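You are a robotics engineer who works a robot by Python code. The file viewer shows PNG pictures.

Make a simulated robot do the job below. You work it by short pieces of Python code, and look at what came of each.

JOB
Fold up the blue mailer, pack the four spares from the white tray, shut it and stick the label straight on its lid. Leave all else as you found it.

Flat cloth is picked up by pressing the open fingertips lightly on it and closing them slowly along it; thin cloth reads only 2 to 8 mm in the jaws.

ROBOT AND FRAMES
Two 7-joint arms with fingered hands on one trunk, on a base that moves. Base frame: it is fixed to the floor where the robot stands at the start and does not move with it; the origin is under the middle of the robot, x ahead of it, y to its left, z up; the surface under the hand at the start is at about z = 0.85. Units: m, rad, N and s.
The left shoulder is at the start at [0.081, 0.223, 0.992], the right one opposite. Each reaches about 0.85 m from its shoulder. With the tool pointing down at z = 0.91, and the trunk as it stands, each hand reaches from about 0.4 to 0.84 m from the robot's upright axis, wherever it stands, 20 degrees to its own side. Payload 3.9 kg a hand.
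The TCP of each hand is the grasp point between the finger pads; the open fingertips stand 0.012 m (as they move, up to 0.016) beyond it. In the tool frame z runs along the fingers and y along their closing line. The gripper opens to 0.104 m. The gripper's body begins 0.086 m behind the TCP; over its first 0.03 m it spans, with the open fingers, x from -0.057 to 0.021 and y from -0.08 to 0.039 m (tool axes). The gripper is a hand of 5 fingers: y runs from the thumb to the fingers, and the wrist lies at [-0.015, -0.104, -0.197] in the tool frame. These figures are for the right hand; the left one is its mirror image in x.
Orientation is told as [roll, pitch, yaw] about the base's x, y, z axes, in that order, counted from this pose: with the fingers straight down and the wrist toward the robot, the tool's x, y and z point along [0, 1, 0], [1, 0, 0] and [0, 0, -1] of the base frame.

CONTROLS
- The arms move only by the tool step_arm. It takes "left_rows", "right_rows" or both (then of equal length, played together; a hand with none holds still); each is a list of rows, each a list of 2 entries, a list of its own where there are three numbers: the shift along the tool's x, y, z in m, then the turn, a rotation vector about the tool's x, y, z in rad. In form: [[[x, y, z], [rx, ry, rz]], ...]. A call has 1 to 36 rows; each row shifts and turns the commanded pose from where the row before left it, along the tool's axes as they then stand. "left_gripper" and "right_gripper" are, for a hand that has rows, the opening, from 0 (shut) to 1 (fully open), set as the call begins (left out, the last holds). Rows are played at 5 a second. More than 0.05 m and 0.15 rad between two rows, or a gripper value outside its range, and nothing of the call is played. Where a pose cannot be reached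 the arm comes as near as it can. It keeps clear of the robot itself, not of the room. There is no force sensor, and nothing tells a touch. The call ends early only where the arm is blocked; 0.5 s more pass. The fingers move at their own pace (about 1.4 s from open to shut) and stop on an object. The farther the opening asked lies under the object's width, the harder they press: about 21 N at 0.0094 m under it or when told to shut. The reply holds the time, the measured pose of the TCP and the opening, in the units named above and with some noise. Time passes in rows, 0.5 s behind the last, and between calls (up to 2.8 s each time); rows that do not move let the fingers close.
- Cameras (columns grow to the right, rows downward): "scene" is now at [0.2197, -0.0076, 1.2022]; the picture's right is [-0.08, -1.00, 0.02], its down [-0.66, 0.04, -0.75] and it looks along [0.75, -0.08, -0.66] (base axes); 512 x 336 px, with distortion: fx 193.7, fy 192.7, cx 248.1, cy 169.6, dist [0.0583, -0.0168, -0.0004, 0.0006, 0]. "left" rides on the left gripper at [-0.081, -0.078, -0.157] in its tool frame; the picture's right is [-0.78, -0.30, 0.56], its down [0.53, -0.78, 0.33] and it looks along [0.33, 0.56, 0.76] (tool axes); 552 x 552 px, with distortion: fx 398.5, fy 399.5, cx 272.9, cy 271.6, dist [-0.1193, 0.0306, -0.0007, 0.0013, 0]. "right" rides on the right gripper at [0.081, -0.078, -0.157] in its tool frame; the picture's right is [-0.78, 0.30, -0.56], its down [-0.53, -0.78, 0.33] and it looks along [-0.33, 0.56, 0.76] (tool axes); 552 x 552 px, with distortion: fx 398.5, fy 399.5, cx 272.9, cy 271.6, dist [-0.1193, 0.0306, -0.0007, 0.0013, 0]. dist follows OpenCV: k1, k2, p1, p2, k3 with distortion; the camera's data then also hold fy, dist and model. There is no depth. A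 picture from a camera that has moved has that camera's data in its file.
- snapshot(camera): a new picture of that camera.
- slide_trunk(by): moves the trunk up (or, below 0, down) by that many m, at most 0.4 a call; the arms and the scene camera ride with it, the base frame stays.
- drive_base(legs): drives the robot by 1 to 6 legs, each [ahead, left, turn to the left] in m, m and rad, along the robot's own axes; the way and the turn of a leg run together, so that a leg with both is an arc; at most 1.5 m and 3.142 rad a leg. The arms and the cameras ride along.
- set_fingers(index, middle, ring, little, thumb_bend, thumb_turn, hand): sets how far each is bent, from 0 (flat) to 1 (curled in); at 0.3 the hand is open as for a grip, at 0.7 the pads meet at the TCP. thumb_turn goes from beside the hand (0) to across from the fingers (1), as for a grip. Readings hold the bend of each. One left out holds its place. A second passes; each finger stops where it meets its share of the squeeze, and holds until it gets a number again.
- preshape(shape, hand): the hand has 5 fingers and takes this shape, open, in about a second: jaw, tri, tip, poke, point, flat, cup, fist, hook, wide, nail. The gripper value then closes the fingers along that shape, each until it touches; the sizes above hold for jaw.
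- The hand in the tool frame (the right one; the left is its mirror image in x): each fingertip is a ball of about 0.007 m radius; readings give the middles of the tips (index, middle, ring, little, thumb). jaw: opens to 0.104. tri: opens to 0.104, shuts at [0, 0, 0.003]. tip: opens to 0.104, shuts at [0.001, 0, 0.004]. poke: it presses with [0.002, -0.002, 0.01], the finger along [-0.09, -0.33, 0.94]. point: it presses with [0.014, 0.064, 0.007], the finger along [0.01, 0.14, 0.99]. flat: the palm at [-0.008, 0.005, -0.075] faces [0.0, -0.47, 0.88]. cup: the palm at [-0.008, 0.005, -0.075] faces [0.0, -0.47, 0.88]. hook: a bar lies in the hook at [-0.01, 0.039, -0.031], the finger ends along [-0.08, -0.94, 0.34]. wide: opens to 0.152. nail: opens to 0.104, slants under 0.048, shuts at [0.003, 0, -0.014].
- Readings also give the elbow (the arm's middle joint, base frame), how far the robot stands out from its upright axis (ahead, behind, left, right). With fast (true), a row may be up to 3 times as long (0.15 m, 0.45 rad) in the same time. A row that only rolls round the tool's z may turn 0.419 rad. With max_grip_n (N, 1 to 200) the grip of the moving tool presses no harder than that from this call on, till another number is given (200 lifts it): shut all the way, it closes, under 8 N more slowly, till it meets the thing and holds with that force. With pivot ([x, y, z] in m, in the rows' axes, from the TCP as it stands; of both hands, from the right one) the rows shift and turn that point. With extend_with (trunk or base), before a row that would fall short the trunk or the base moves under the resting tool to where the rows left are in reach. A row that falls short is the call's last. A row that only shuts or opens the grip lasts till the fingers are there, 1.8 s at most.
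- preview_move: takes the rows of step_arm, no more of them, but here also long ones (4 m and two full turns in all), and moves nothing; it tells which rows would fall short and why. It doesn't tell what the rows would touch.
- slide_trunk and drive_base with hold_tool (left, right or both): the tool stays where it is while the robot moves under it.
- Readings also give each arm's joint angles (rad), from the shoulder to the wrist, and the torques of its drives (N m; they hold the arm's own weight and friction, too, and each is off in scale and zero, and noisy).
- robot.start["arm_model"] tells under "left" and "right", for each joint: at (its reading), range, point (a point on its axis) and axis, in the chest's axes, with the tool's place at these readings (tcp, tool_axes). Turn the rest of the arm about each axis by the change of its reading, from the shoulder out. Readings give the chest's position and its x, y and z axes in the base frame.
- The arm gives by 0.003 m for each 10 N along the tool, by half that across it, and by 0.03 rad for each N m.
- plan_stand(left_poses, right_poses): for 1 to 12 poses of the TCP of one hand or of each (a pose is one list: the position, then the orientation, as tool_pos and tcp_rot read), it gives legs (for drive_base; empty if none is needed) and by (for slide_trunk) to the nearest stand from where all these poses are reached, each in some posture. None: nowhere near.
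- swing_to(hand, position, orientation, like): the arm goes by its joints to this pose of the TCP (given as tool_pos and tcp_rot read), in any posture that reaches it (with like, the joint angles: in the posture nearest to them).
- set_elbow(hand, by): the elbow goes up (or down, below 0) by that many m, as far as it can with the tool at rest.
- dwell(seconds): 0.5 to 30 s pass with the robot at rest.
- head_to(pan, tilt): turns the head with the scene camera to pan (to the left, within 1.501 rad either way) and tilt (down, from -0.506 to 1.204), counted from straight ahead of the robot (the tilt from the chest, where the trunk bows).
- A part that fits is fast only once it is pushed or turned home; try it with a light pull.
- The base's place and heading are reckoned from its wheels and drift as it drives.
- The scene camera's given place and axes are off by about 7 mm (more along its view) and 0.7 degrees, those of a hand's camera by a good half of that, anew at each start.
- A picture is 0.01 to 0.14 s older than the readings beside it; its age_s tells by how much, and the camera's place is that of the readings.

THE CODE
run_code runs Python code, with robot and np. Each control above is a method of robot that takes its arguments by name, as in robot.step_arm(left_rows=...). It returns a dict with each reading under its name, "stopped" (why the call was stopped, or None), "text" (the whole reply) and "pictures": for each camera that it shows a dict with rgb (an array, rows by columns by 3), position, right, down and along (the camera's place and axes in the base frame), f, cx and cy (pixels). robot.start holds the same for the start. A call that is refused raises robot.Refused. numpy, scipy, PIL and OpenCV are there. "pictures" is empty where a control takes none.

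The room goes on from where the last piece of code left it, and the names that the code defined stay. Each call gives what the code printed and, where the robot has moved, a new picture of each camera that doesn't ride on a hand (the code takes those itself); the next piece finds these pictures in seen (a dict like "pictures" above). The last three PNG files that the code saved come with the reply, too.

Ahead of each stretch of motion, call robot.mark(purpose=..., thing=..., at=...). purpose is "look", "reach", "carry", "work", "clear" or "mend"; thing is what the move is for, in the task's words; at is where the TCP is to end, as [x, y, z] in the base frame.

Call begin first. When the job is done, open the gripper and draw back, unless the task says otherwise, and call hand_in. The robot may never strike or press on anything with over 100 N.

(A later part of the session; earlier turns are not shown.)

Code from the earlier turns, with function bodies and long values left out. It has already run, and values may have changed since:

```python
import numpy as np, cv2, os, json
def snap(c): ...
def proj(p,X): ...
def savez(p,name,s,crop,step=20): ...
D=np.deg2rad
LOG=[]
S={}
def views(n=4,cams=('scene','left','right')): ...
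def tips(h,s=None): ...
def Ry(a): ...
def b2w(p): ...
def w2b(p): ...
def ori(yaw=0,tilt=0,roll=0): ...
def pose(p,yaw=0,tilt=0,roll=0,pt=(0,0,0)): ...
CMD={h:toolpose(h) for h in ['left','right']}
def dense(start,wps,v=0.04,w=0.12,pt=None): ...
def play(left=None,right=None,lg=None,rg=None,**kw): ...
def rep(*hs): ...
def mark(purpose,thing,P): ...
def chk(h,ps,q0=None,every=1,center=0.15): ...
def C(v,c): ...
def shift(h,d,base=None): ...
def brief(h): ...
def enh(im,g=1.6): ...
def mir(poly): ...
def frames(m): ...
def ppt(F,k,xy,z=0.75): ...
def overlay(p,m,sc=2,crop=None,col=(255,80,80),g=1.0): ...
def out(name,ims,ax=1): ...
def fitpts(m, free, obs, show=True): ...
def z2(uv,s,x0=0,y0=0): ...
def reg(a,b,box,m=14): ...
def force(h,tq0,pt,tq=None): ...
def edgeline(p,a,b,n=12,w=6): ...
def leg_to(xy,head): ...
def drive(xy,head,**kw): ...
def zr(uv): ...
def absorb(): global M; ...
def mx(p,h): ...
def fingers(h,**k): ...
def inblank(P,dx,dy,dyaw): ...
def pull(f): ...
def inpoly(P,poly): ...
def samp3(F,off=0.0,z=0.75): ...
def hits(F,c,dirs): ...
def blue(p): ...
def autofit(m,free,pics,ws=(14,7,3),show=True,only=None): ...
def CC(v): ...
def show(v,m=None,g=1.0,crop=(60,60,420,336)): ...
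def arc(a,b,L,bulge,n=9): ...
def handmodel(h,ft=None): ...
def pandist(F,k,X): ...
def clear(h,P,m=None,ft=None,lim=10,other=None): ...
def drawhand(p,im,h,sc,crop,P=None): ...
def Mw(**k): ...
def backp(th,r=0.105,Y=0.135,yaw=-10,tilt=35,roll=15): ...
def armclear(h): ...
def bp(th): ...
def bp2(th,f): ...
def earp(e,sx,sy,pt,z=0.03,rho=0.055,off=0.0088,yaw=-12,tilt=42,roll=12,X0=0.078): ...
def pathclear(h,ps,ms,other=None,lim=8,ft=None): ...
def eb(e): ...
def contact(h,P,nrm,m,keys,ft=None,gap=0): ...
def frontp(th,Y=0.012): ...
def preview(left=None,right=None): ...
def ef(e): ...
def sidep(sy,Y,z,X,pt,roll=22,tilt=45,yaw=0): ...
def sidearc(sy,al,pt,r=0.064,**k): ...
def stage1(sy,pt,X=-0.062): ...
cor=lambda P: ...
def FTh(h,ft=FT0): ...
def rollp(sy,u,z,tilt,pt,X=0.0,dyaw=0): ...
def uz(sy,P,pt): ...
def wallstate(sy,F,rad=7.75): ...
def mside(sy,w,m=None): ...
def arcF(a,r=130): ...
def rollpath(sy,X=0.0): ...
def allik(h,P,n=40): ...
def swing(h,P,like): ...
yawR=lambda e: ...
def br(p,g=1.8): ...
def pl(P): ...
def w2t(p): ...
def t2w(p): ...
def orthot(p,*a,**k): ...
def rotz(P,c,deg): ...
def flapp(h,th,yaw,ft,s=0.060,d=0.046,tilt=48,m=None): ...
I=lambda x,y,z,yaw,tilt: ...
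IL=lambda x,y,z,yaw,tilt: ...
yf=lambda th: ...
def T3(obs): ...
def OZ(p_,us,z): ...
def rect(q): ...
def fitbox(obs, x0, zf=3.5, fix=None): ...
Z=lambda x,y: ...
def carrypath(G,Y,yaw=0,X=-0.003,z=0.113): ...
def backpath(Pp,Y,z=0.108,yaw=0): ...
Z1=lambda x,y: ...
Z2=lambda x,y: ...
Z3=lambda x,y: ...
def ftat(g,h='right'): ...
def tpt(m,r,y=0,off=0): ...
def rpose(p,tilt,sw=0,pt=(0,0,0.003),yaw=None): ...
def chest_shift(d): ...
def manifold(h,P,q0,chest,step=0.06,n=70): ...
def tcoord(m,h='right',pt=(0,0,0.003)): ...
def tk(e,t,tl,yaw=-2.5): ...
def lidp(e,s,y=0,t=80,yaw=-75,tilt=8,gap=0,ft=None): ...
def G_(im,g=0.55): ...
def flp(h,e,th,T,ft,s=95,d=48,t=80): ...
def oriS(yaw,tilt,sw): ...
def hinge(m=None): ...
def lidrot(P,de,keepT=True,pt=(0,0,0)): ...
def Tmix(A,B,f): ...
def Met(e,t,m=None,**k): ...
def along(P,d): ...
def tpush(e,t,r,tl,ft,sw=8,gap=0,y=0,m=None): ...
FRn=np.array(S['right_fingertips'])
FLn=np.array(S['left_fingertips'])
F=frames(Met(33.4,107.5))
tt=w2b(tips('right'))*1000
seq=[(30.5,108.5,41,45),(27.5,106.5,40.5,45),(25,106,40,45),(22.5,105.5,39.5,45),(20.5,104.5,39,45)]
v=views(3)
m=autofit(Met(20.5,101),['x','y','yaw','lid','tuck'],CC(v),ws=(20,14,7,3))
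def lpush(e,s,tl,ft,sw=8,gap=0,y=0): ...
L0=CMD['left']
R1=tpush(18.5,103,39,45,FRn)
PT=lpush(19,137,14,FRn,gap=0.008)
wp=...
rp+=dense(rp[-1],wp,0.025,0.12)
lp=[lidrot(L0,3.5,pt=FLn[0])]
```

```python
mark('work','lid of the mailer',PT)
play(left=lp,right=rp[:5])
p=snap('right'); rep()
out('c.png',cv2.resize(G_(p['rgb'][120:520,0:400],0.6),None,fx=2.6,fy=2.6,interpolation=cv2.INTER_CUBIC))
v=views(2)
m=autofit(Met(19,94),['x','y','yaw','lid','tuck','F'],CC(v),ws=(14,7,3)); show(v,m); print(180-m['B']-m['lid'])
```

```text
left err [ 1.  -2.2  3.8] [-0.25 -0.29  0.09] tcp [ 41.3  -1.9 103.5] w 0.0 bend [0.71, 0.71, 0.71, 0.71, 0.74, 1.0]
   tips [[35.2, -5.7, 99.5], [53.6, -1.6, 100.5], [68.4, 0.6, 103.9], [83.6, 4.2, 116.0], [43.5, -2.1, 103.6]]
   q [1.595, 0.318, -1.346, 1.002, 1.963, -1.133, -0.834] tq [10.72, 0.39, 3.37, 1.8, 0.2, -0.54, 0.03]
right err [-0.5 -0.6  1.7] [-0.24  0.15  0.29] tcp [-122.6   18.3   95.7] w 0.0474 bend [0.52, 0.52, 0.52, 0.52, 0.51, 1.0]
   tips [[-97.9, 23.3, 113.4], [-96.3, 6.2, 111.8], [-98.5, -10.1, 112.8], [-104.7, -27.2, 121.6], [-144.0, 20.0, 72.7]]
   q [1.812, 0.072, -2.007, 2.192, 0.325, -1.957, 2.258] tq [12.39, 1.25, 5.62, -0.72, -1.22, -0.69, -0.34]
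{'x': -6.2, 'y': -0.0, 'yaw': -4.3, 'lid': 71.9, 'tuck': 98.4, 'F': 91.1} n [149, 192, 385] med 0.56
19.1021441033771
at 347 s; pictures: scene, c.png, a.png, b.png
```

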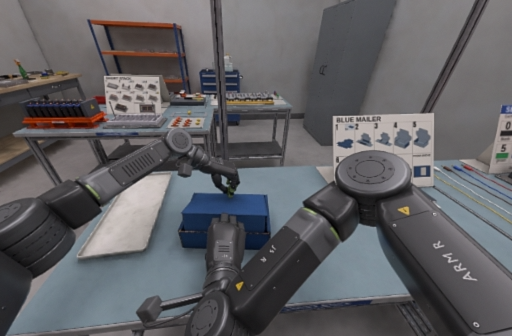

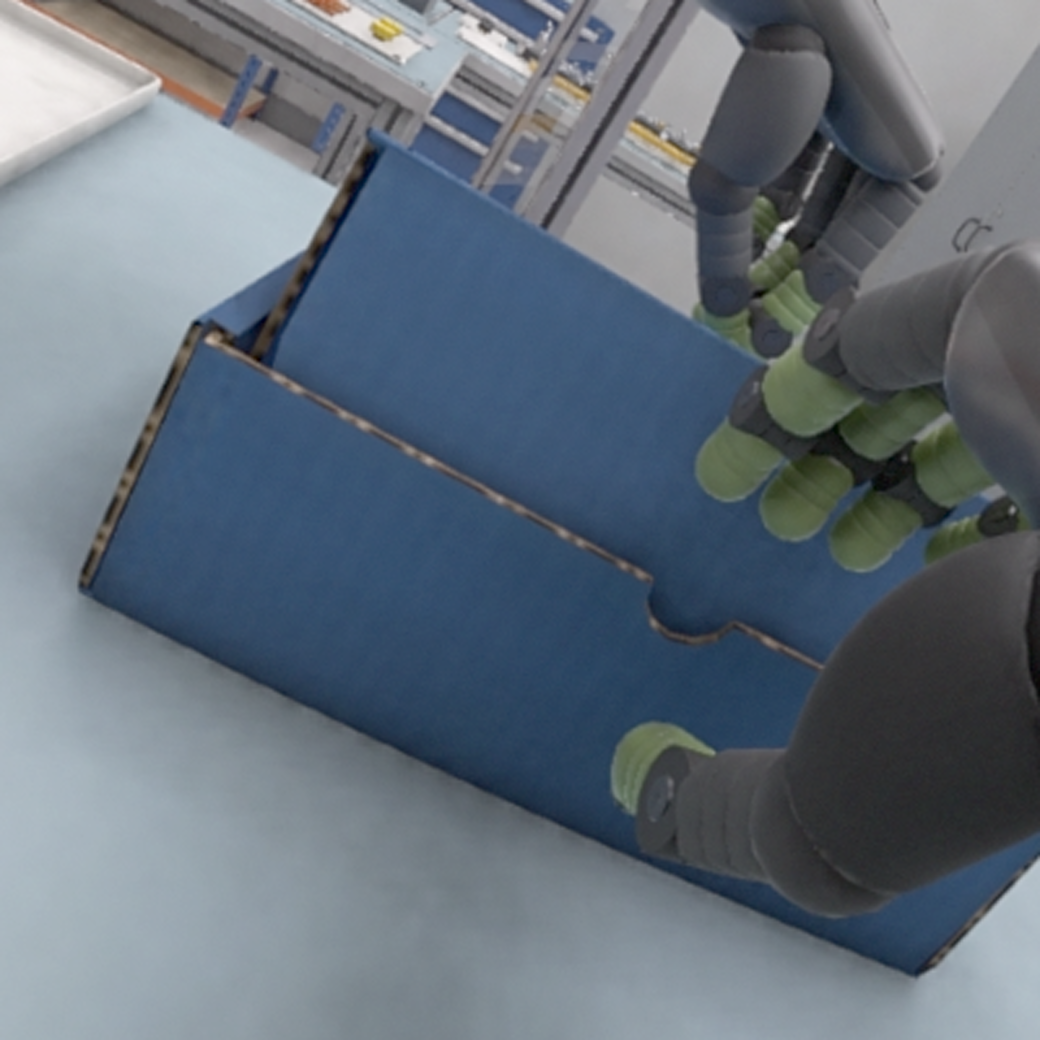

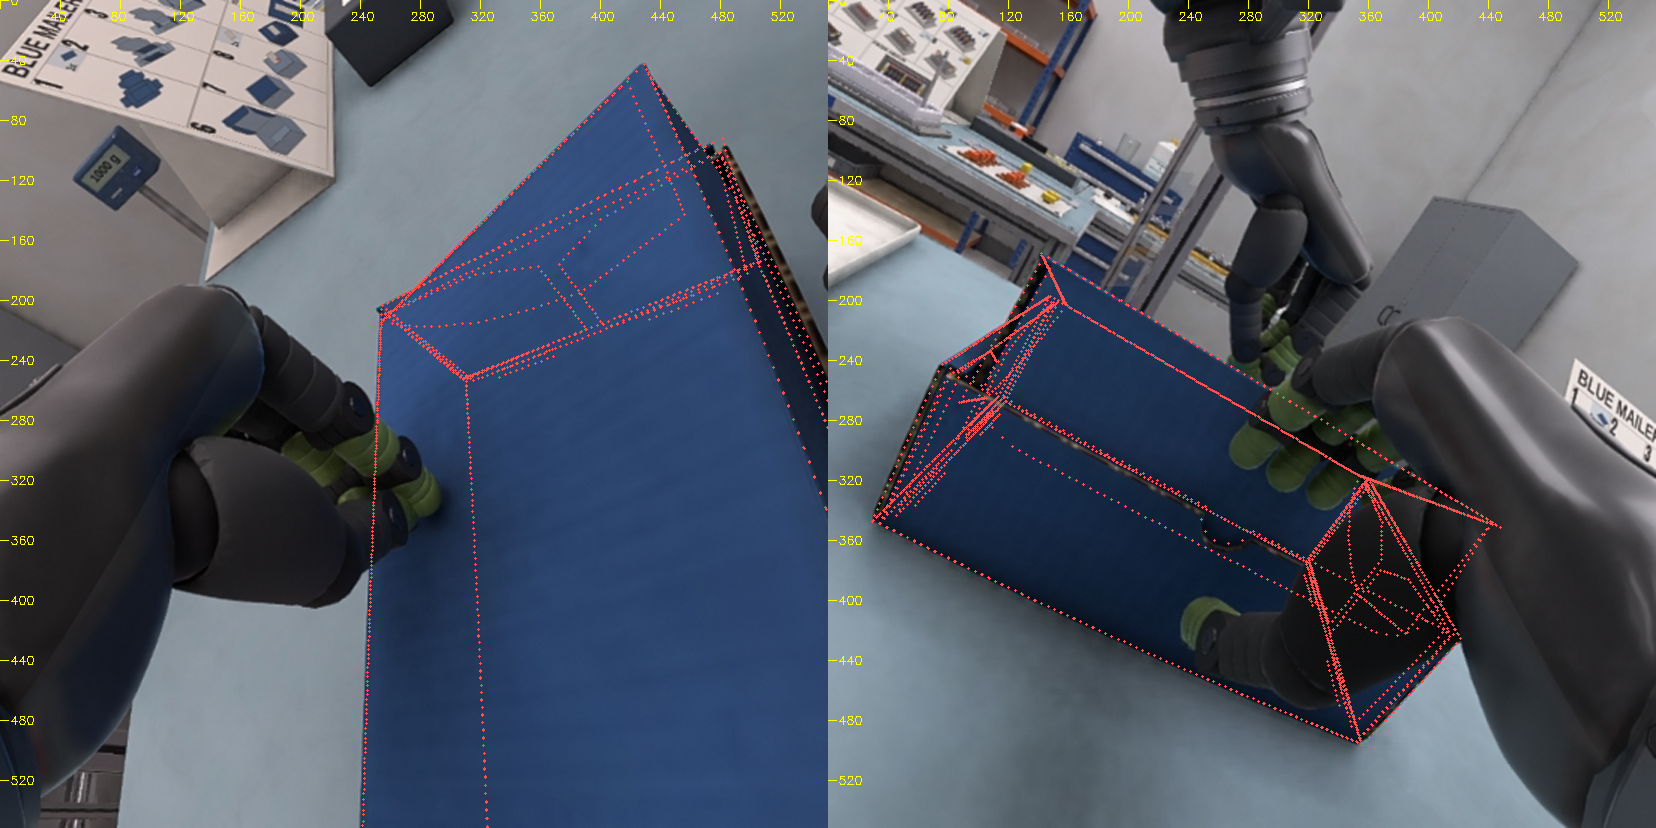

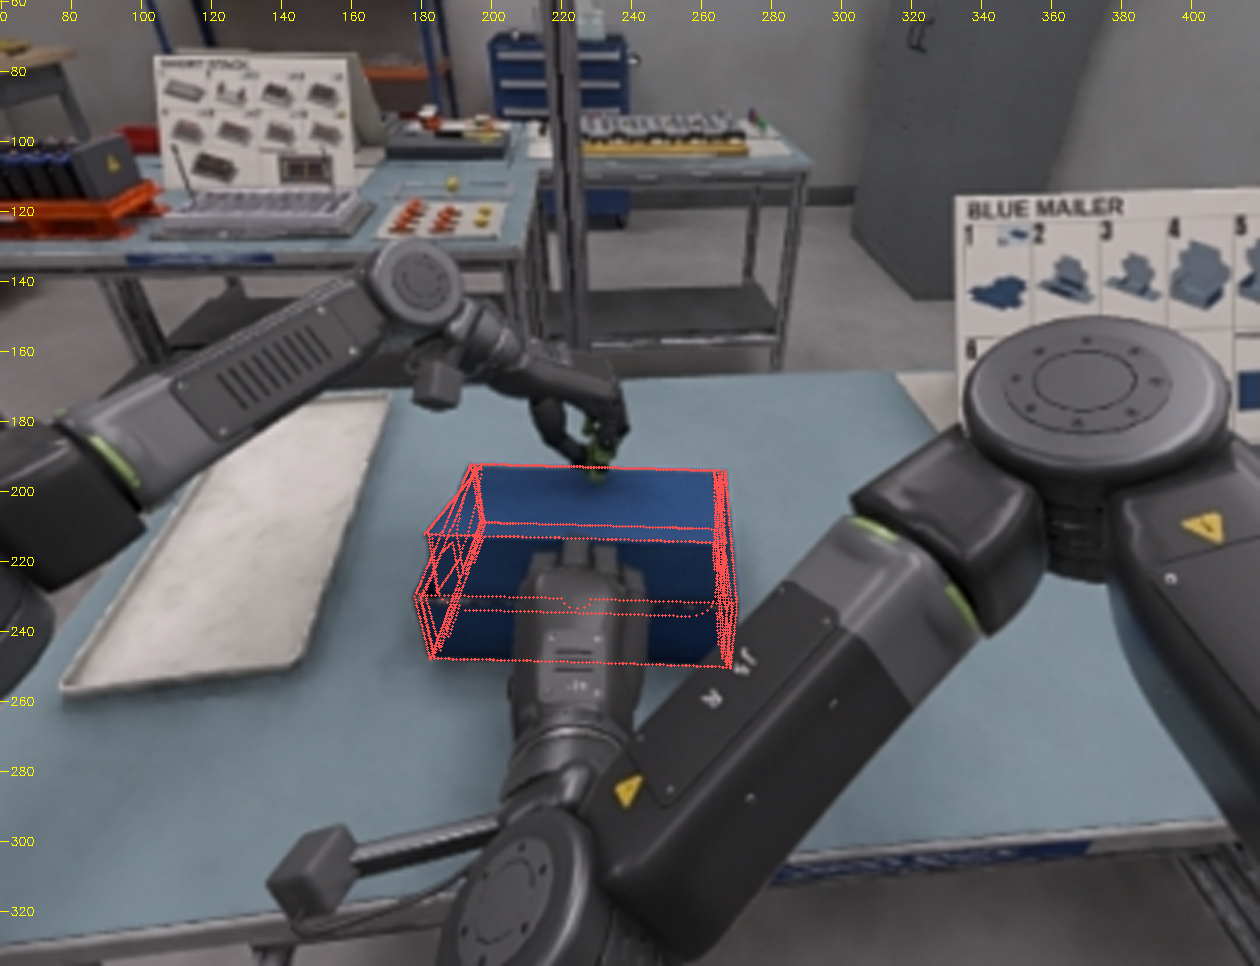

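```python
M=Mw(x=-6.0,y=0.0,yaw=-4.3)
rest=rp[5:]
dn=[lpush(e,137,14,FRn) for e in (18.5,16,13,10,7,4.5,2.5,1)]
L0=CMD['left']; WL=pose([-0.02,0.25,0.175],-76,6)
lw=dense(L0,[(*shift('left',[0.002,0.002,0.018],L0),0.018),pose([0.04,0.07,0.15],-78,8),pose([0.01,0.18,0.17],-77,7),WL],0.045)
lp=[L0]*(len(rest)+2)+lw
print(len(rest)+len(dn),len(lp))
mark('work','lid of the mailer',dn[-1])
play(left=lp,right=rest+dn)
rep()
v=views(3)
m=autofit(Met(2,86),['x','y','yaw','lid'],CC(v),ws=(14,7,3)); show(v,m); print(180-m['B']-m['lid'])
out('c.png',cv2.resize(G_(v['right']['rgb'][150:552,0:400],0.6),None,fx=2.6,fy=2.6,interpolation=cv2.INTER_CUBIC))
```

```text
15 18
left err [ 0.1 -2.  -1.5] [-0.   -0.06 -0.05] tcp [-19.9 248.  173.5] w 0.0 bend [0.71, 0.71, 0.71, 0.71, 0.74, 1.0]
   tips [[-27.1, 244.0, 169.6], [-7.8, 248.8, 170.4], [7.0, 251.4, 173.7], [22.3, 255.1, 185.8], [-17.7, 247.9, 173.6]]
   q [1.648, 0.829, -1.222, 1.171, 2.065, -1.475, -0.988] tq [12.85, 0.24, 7.82, 0.55, 0.62, 0.23, 0.12]
right err [0.  0.3 0.3] [-0.14  0.03 -0.12] tcp [-92.1  17.9  84.4] w 0.0468 bend [0.52, 0.53, 0.52, 0.52, 0.51, 1.0]
   tips [[-62.0, 22.3, 89.5], [-63.1, 5.5, 86.4], [-63.4, -11.1, 88.2], [-65.4, -28.5, 98.3], [-121.5, 20.5, 73.3]]
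   q [1.789, 0.262, -1.759, 2.023, 0.731, -1.573, 1.991] tq [13.58, 0.98, 6.09, -1.72, -0.82, -0.25, -0.41]
{'x': -5.8, 'y': -0.1, 'yaw': -4.0, 'lid': 89.1} n [383, 201, 250] med 0.58
1.8997207079470968
at 351 s; pictures: scene, a.png, b.png, c.png
```

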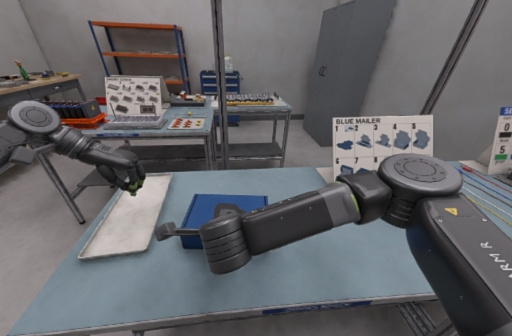

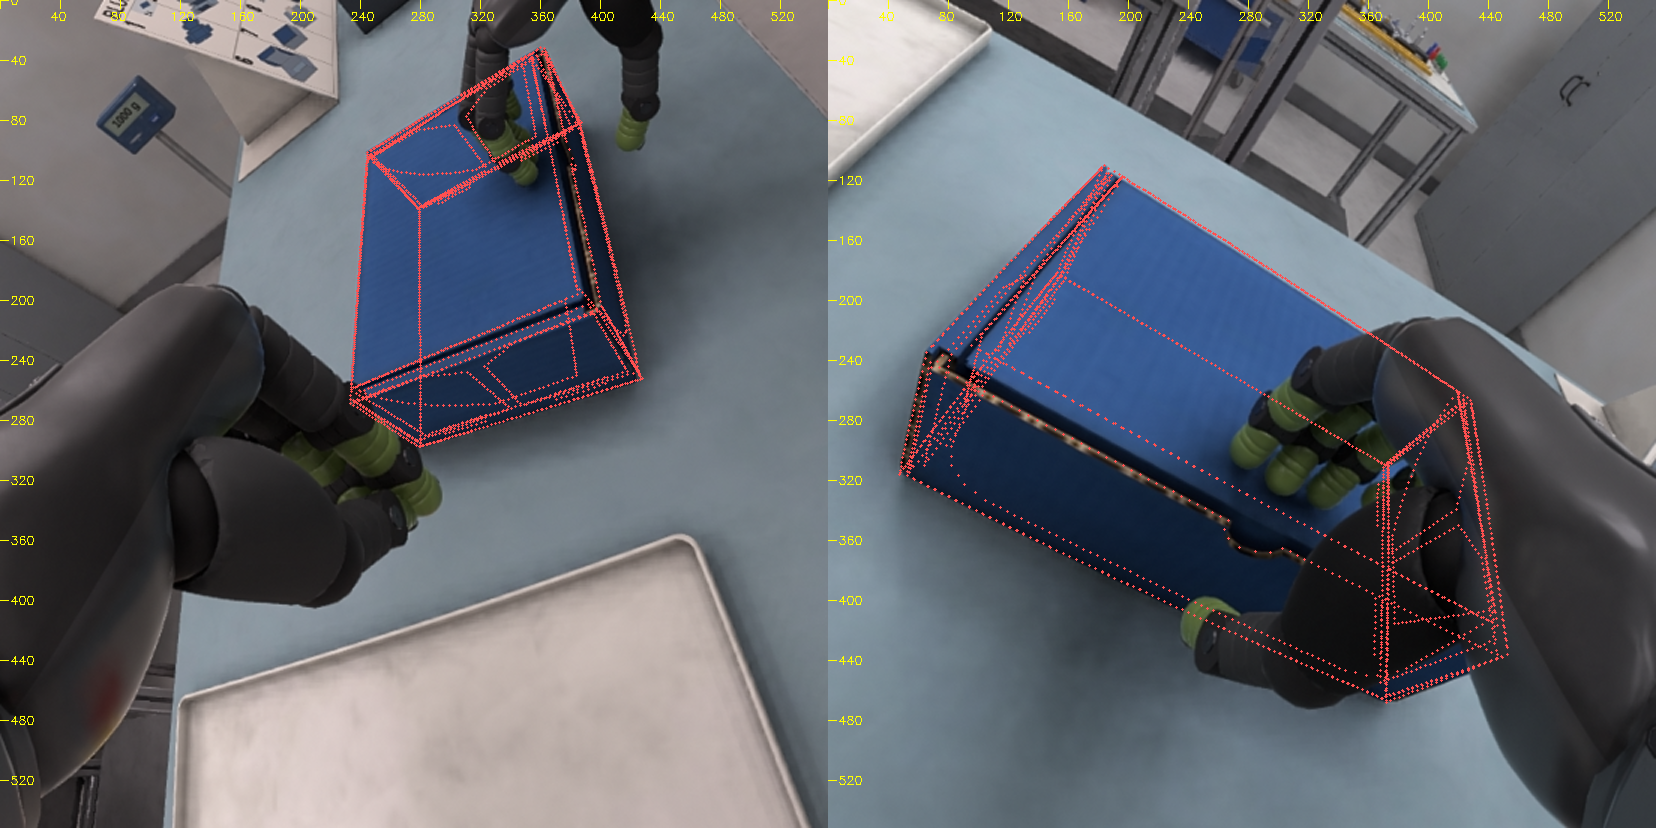

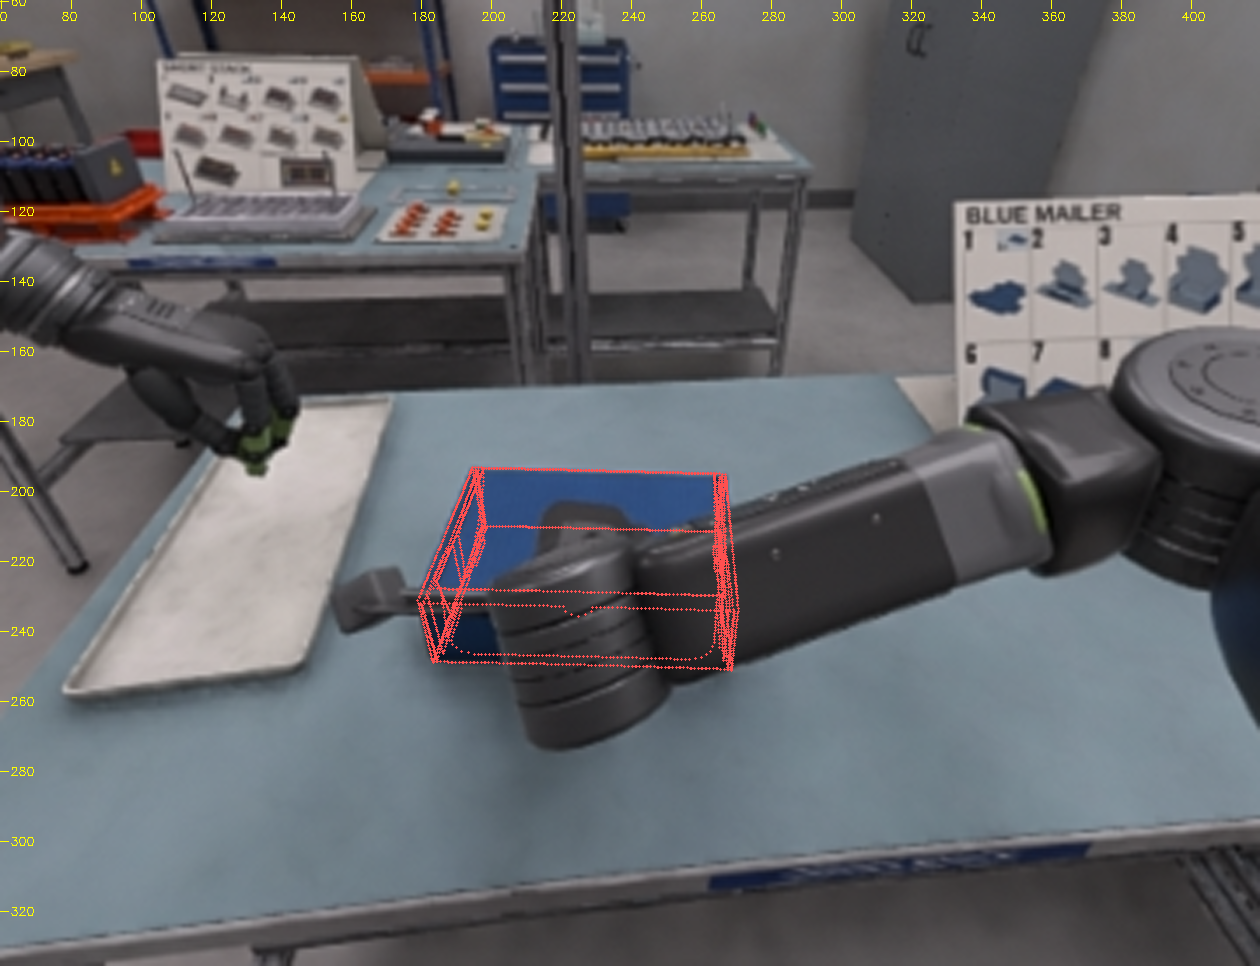

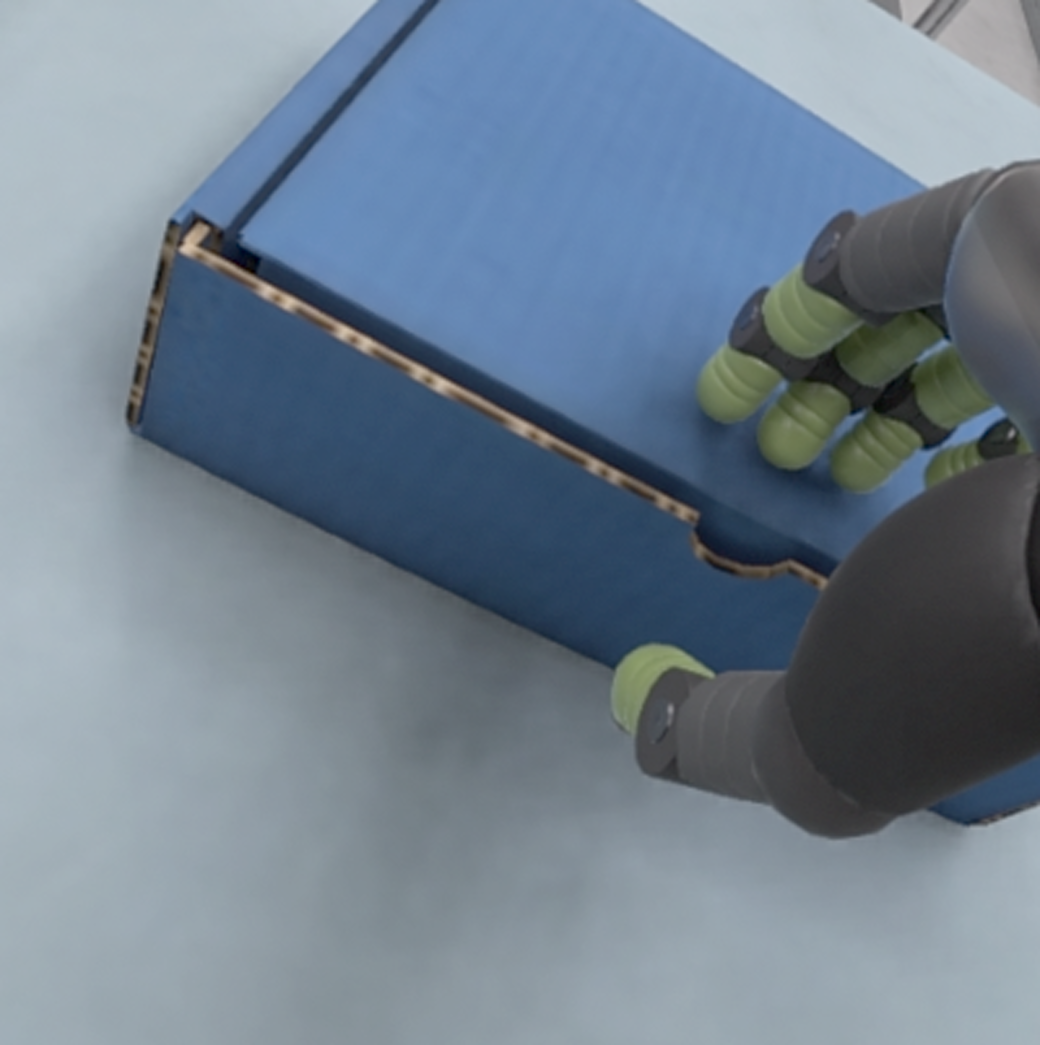

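```python
dn=[lpush(e,137,14,FRn) for e in (-0.3,-1.2,-1.7)]
mark('work','lid of the mailer',dn[-1])
play(right=dn+[dn[-1]]*7)
rep('right')
p1=snap('right')
UP=shift('right',[0,-0.005,0.03],dn[-1])
mark('clear','lid of the mailer',UP)
play(right=[shift('right',[0,0,0.005],dn[-1]),shift('right',[0,0,0.014],dn[-1]),UP])
v=views(4)
m=autofit(Met(1,86),['x','y','yaw','lid'],CC(v),ws=(14,7,3)); show(v,m); print(180-m['B']-m['lid'])
out('c.png',[cv2.resize(G_(q['rgb'][100:452,0:400],0.6),None,fx=2,fy=2,interpolation=cv2.INTER_CUBIC) for q in (p1,v['right'])])
```

```text
right err [-0.8  0.4  2.5] [-0.17 -0.31 -0.29] tcp [-93.2  18.   80.1] w 0.0464 bend [0.52, 0.52, 0.52, 0.52, 0.51, 1.0]
   tips [[-63.1, 22.3, 85.4], [-64.1, 5.7, 82.3], [-64.6, -11.0, 84.1], [-66.7, -28.5, 94.2], [-122.5, 20.7, 68.8]]
   q [1.778, 0.258, -1.77, 2.023, 0.714, -1.576, 2.0] tq [12.16, 0.48, 6.17, -1.94, -0.64, -0.15, -0.44]
{'x': -4.5, 'y': 0.5, 'yaw': -4.2, 'lid': 32.4} n [230, 148, 136] med 0.27
58.64855628971867
at 355 s; pictures: scene, a.png, b.png, c.png
```

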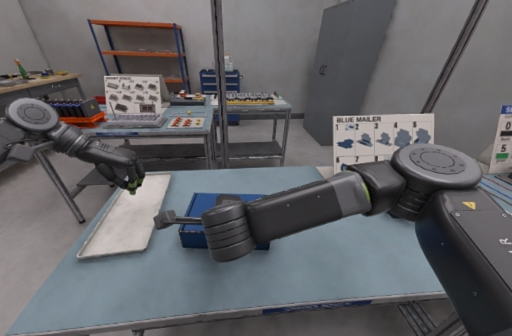

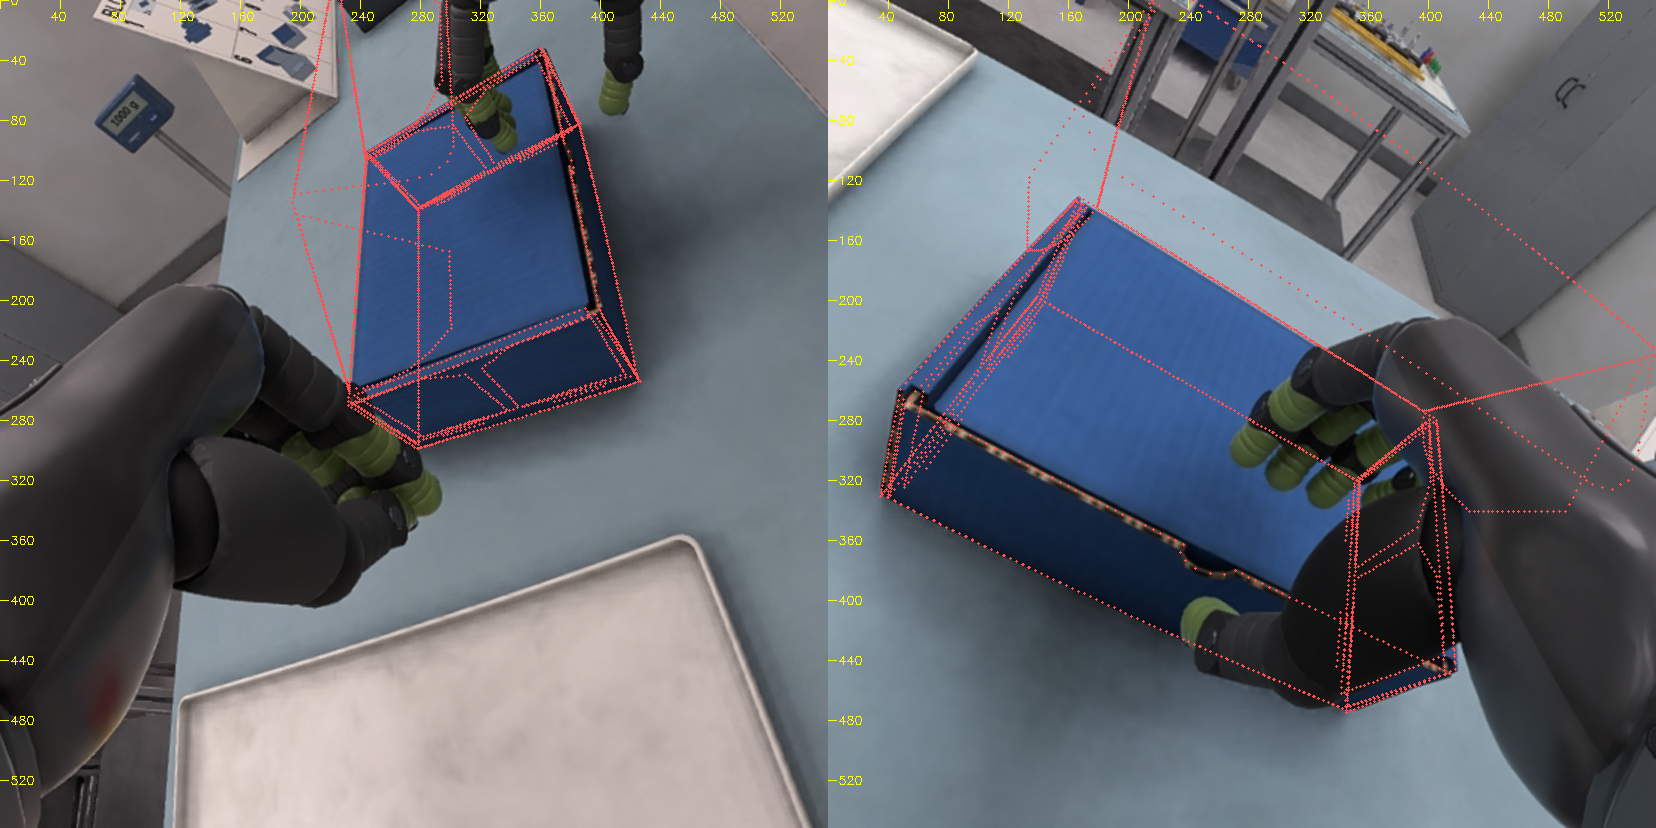

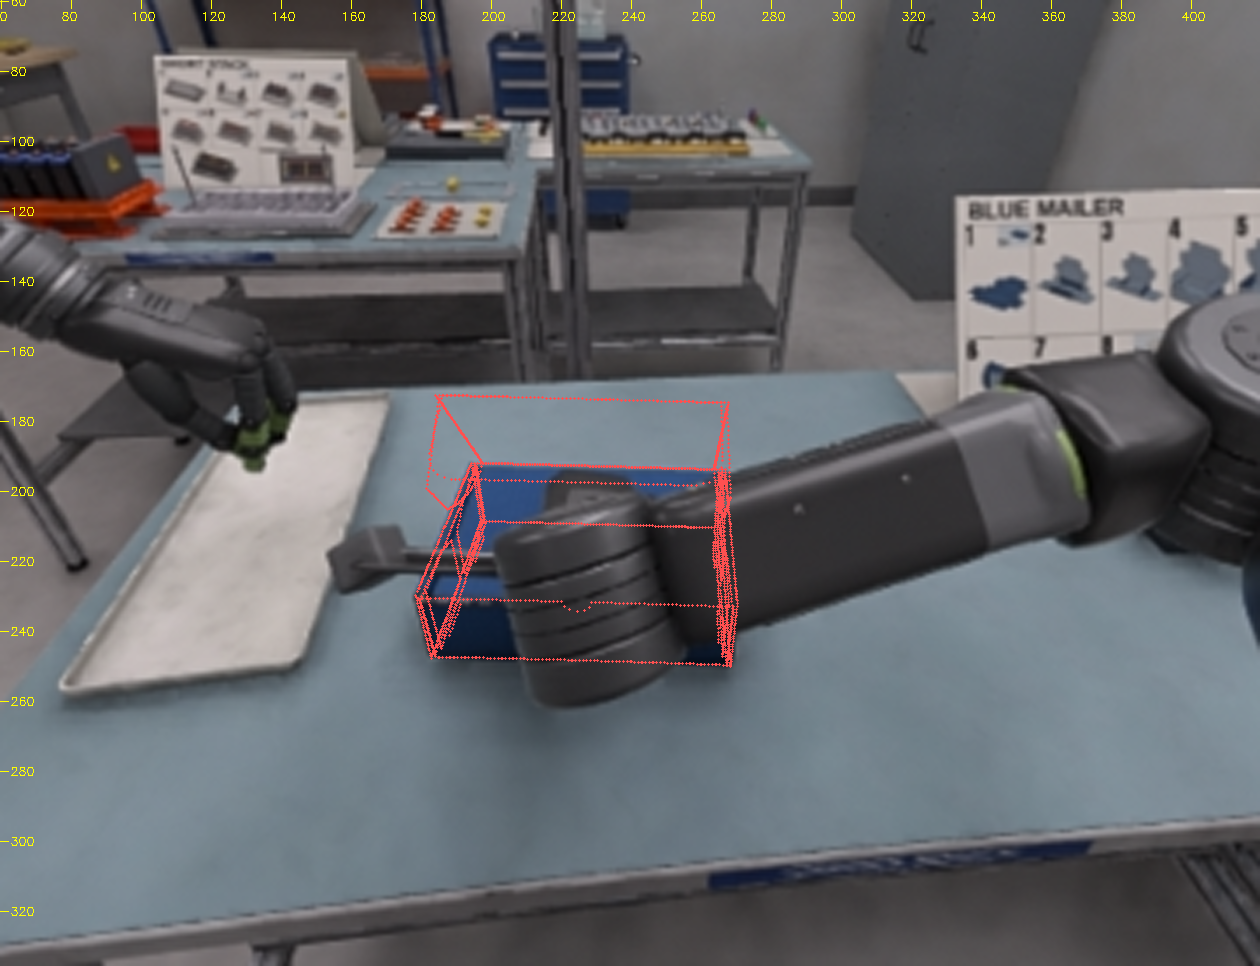

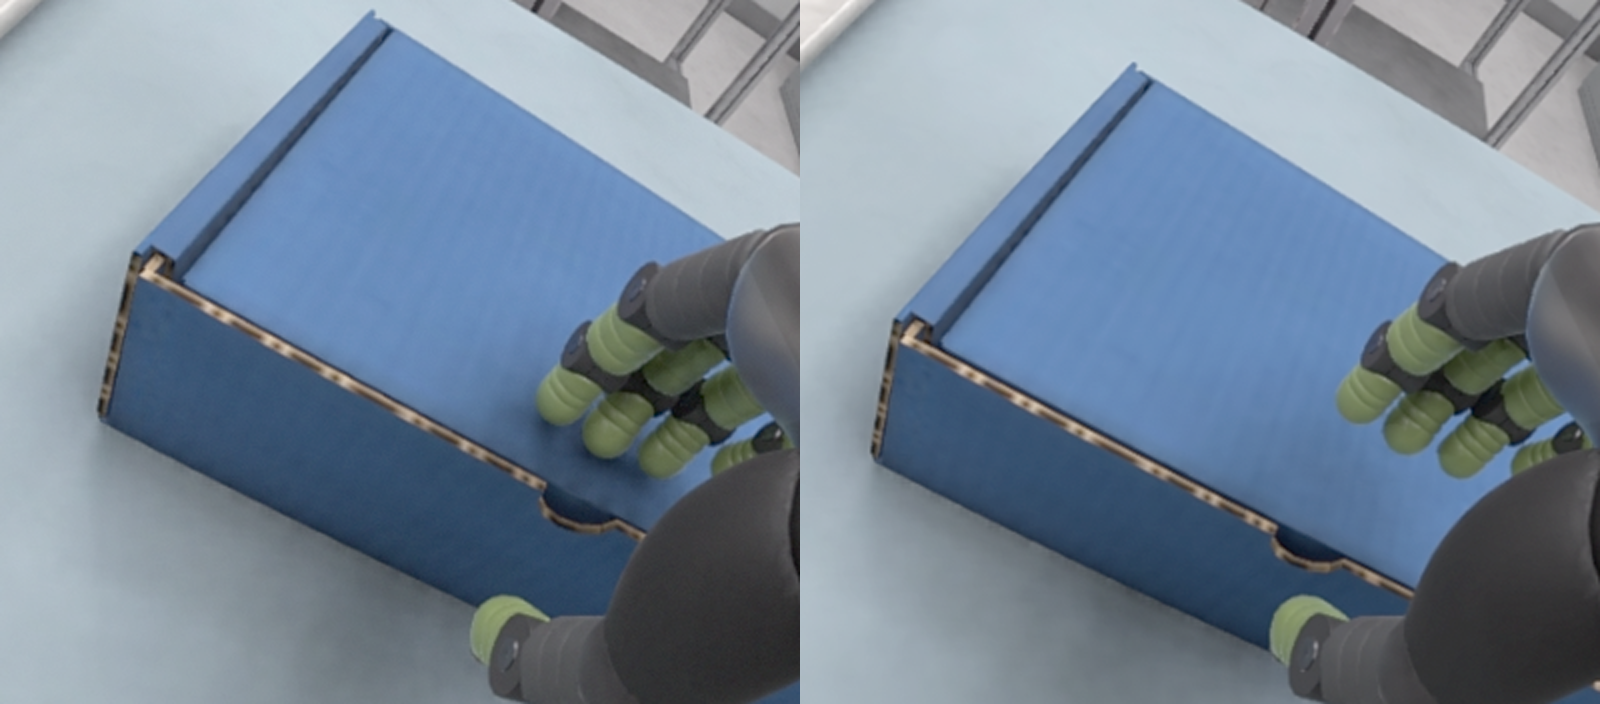

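```python
M=Met(-0.5,85,Mw(x=-5.3,y=0.2,yaw=-4.2))
print(len(LOG))
c0=t2w([0.26,-0.485,0.07])
cand=[]
for i,vv in enumerate(LOG):
    for c in ('scene','left','right'):
        if c not in vv: continue
        p=C(vv,c); d=c0-p['position']
        if d@np.array(p['along'])<=0.1: continue
        uv=proj(p,c0[None])[0]; H,W=p['rgb'].shape[:2]
        if 25<uv[0]<W-25 and 25<uv[1]<H-25 and d@np.array(p['along'])/np.linalg.norm(d)>0.55:
            r=int(0.05*p['f']/np.linalg.norm(d))+3; pa=p['rgb'][max(0,int(uv[1])-r):int(uv[1])+r,max(0,int(uv[0])-r):int(uv[0])+r]
            wf=(pa.min(2)>185).mean()
            if wf>0.15: cand.append((i,c,np.round(uv),round(float(np.linalg.norm(d)),2),round(float(wf),2),vv['S']['time']))
print(len(cand)); 
for k in cand: print(k)
```

```text
121
88
(0, 'scene', array([371., 160.]), 0.56, 0.42, 0.0)
(1, 'scene', array([343., 205.]), 0.68, 0.44, 1.8)
(2, 'scene', array([377., 202.]), 0.74, 0.42, 4.3)
(3, 'scene', array([376., 202.]), 0.74, 0.39, 9.1)
(4, 'scene', array([376., 202.]), 0.74, 0.4, 10.0)
(5, 'scene', array([376., 202.]), 0.74, 0.43, 14.3)
(6, 'scene', array([376., 202.]), 0.74, 0.44, 17.2)
(7, 'scene', array([376., 202.]), 0.74, 0.44, 19.9)
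(8, 'scene', array([376., 202.]), 0.74, 0.44, 21.4)
(9, 'scene', array([376., 202.]), 0.74, 0.45, 24.4)
(10, 'scene', array([376., 202.]), 0.74, 0.44, 32.8)
(11, 'scene', array([376., 202.]), 0.74, 0.43, 38.7)
(12, 'scene', array([354., 173.]), 0.86, 0.32, 40.8)
(14, 'scene', array([354., 173.]), 0.86, 0.32, 52.8)
(15, 'scene', array([354., 173.]), 0.86, 0.32, 55.8)
(16, 'scene', array([354., 173.]), 0.86, 0.32, 60.5)
(17, 'scene', array([354., 173.]), 0.86, 0.32, 61.6)
(18, 'scene', array([354., 173.]), 0.86, 0.32, 64.6)
(19, 'scene', array([354., 173.]), 0.86, 0.32, 67.8)
(20, 'scene', array([354., 173.]), 0.86, 0.32, 70.7)
(21, 'scene', array([354., 173.]), 0.86, 0.32, 72.1)
(22, 'scene', array([354., 173.]), 0.86, 0.32, 74.3)
(23, 'scene', array([354., 173.]), 0.86, 0.31, 76.2)
(24, 'scene', array([354., 173.]), 0.86, 0.32, 77.4)
(25, 'scene', array([354., 173.]), 0.86, 0.32, 80.9)
(26, 'scene', array([354., 173.]), 0.86, 0.32, 82.9)
(27, 'scene', array([354., 173.]), 0.86, 0.32, 87.2)
(28, 'scene', array([353., 174.]), 0.86, 0.32, 92.0)
(29, 'scene', array([354., 174.]), 0.86, 0.31, 93.7)
(30, 'scene', array([354., 173.]), 0.86, 0.31, 95.8)
(31, 'scene', array([354., 173.]), 0.86, 0.31, 100.9)
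(32, 'scene', array([354., 174.]), 0.86, 0.31, 103.6)
(33, 'scene', array([354., 174.]), 0.86, 0.31, 105.5)
(34, 'scene', array([354., 173.]), 0.86, 0.31, 108.6)
(35, 'scene', array([354., 173.]), 0.86, 0.31, 108.6)
(36, 'scene', array([353., 174.]), 0.86, 0.32, 110.1)
(37, 'scene', array([354., 173.]), 0.86, 0.31, 113.1)
(38, 'scene', array([354., 173.]), 0.86, 0.32, 114.6)
(39, 'scene', array([354., 173.]), 0.86, 0.32, 116.4)
(40, 'scene', array([354., 173.]), 0.86, 0.32, 120.4)
(41, 'scene', array([354., 174.]), 0.86, 0.32, 122.8)
(42, 'scene', array([354., 173.]), 0.86, 0.32, 125.7)
(43, 'scene', array([354., 173.]), 0.86, 0.32, 129.2)
(44, 'scene', array([354., 174.]), 0.86, 0.32, 131.5)
(45, 'scene', array([354., 174.]), 0.86, 0.32, 133.3)
(46, 'scene', array([354., 174.]), 0.86, 0.31, 133.3)
(47, 'scene', array([353., 174.]), 0.86, 0.32, 134.8)
(48, 'scene', array([354., 172.]), 0.85, 0.32, 137.4)
(49, 'scene', array([354., 172.]), 0.85, 0.33, 138.8)
(50, 'scene', array([354., 172.]), 0.85, 0.33, 140.3)
(51, 'scene', array([354., 172.]), 0.86, 0.33, 141.7)
(52, 'scene', array([353., 173.]), 0.86, 0.32, 146.0)
(53, 'scene', array([354., 173.]), 0.86, 0.32, 151.1)
(54, 'scene', array([354., 173.]), 0.86, 0.32, 151.1)
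(55, 'scene', array([354., 173.]), 0.86, 0.32, 154.5)
(56, 'scene', array([353., 173.]), 0.86, 0.32, 158.8)
(57, 'scene', array([354., 173.]), 0.86, 0.32, 161.3)
(58, 'scene', array([353., 173.]), 0.86, 0.32, 163.8)
(58, 'right', array([260., 215.]), 0.42, 0.29, 163.8)
(59, 'scene', array([353., 174.]), 0.86, 0.32, 167.5)
(60, 'scene', array([353., 173.]), 0.86, 0.32, 169.8)
(61, 'scene', array([353., 173.]), 0.86, 0.32, 171.4)
(62, 'scene', array([354., 173.]), 0.86, 0.32, 176.9)
(63, 'scene', array([354., 173.]), 0.86, 0.32, 179.9)
(73, 'scene', array([437., 208.]), 0.83, 0.47, 210.5)
(74, 'scene', array([437., 210.]), 0.83, 0.25, 215.3)
(77, 'scene', array([436., 210.]), 0.83, 0.17, 231.0)
(79, 'scene', array([436., 210.]), 0.83, 0.17, 238.0)
(80, 'scene', array([437., 209.]), 0.83, 0.2, 246.1)
(81, 'scene', array([436., 210.]), 0.83, 0.17, 252.6)
(82, 'scene', array([437., 210.]), 0.83, 0.17, 259.4)
(83, 'scene', array([437., 210.]), 0.83, 0.17, 259.4)
(84, 'scene', array([437., 210.]), 0.83, 0.17, 261.6)
(85, 'scene', array([438., 208.]), 0.83, 0.19, 266.5)
(86, 'scene', array([437., 209.]), 0.83, 0.18, 269.4)
(87, 'scene', array([436., 210.]), 0.83, 0.18, 274.2)
(91, 'scene', array([435., 210.]), 0.83, 0.17, 283.1)
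(92, 'scene', array([437., 209.]), 0.83, 0.18, 285.8)
(93, 'scene', array([436., 210.]), 0.83, 0.18, 289.0)
(95, 'scene', array([414., 193.]), 0.87, 0.24, 294.4)
(101, 'left', array([91., 26.]), 0.87, 0.22, 305.4)
(104, 'scene', array([415., 192.]), 0.87, 0.21, 315.9)
(105, 'scene', array([415., 192.]), 0.87, 0.21, 315.9)
(107, 'scene', array([414., 193.]), 0.87, 0.18, 321.2)
(112, 'scene', array([413., 194.]), 0.88, 0.42, 334.1)
(113, 'scene', array([413., 195.]), 0.88, 0.44, 335.5)
(114, 'scene', array([412., 195.]), 0.88, 0.44, 338.6)
(117, 'scene', array([413., 195.]), 0.88, 0.36, 344.8)
at 355 s; pictures: none, as the robot has not moved
```

```python
a=savez(LOG[0]['scene'],'tmp.jpg',7,(325,125,430,205),10); b=savez(LOG[114]['scene'],'tmp.jpg',7,(365,160,470,240),10)
out('a.png',[a,b])
savez(LOG[58]['right'],'b.png',3,(100,60,440,330),20)
a=savez(LOG[103]['left'],'tmp.jpg',6,(0,0,140,110),10) ; b=savez(LOG[101]['left'],'tmp.jpg',6,(10,0,150,110),10)
out('c.png',[a,b])
```

```text
at 355 s; pictures: a.png, b.png, c.png
```

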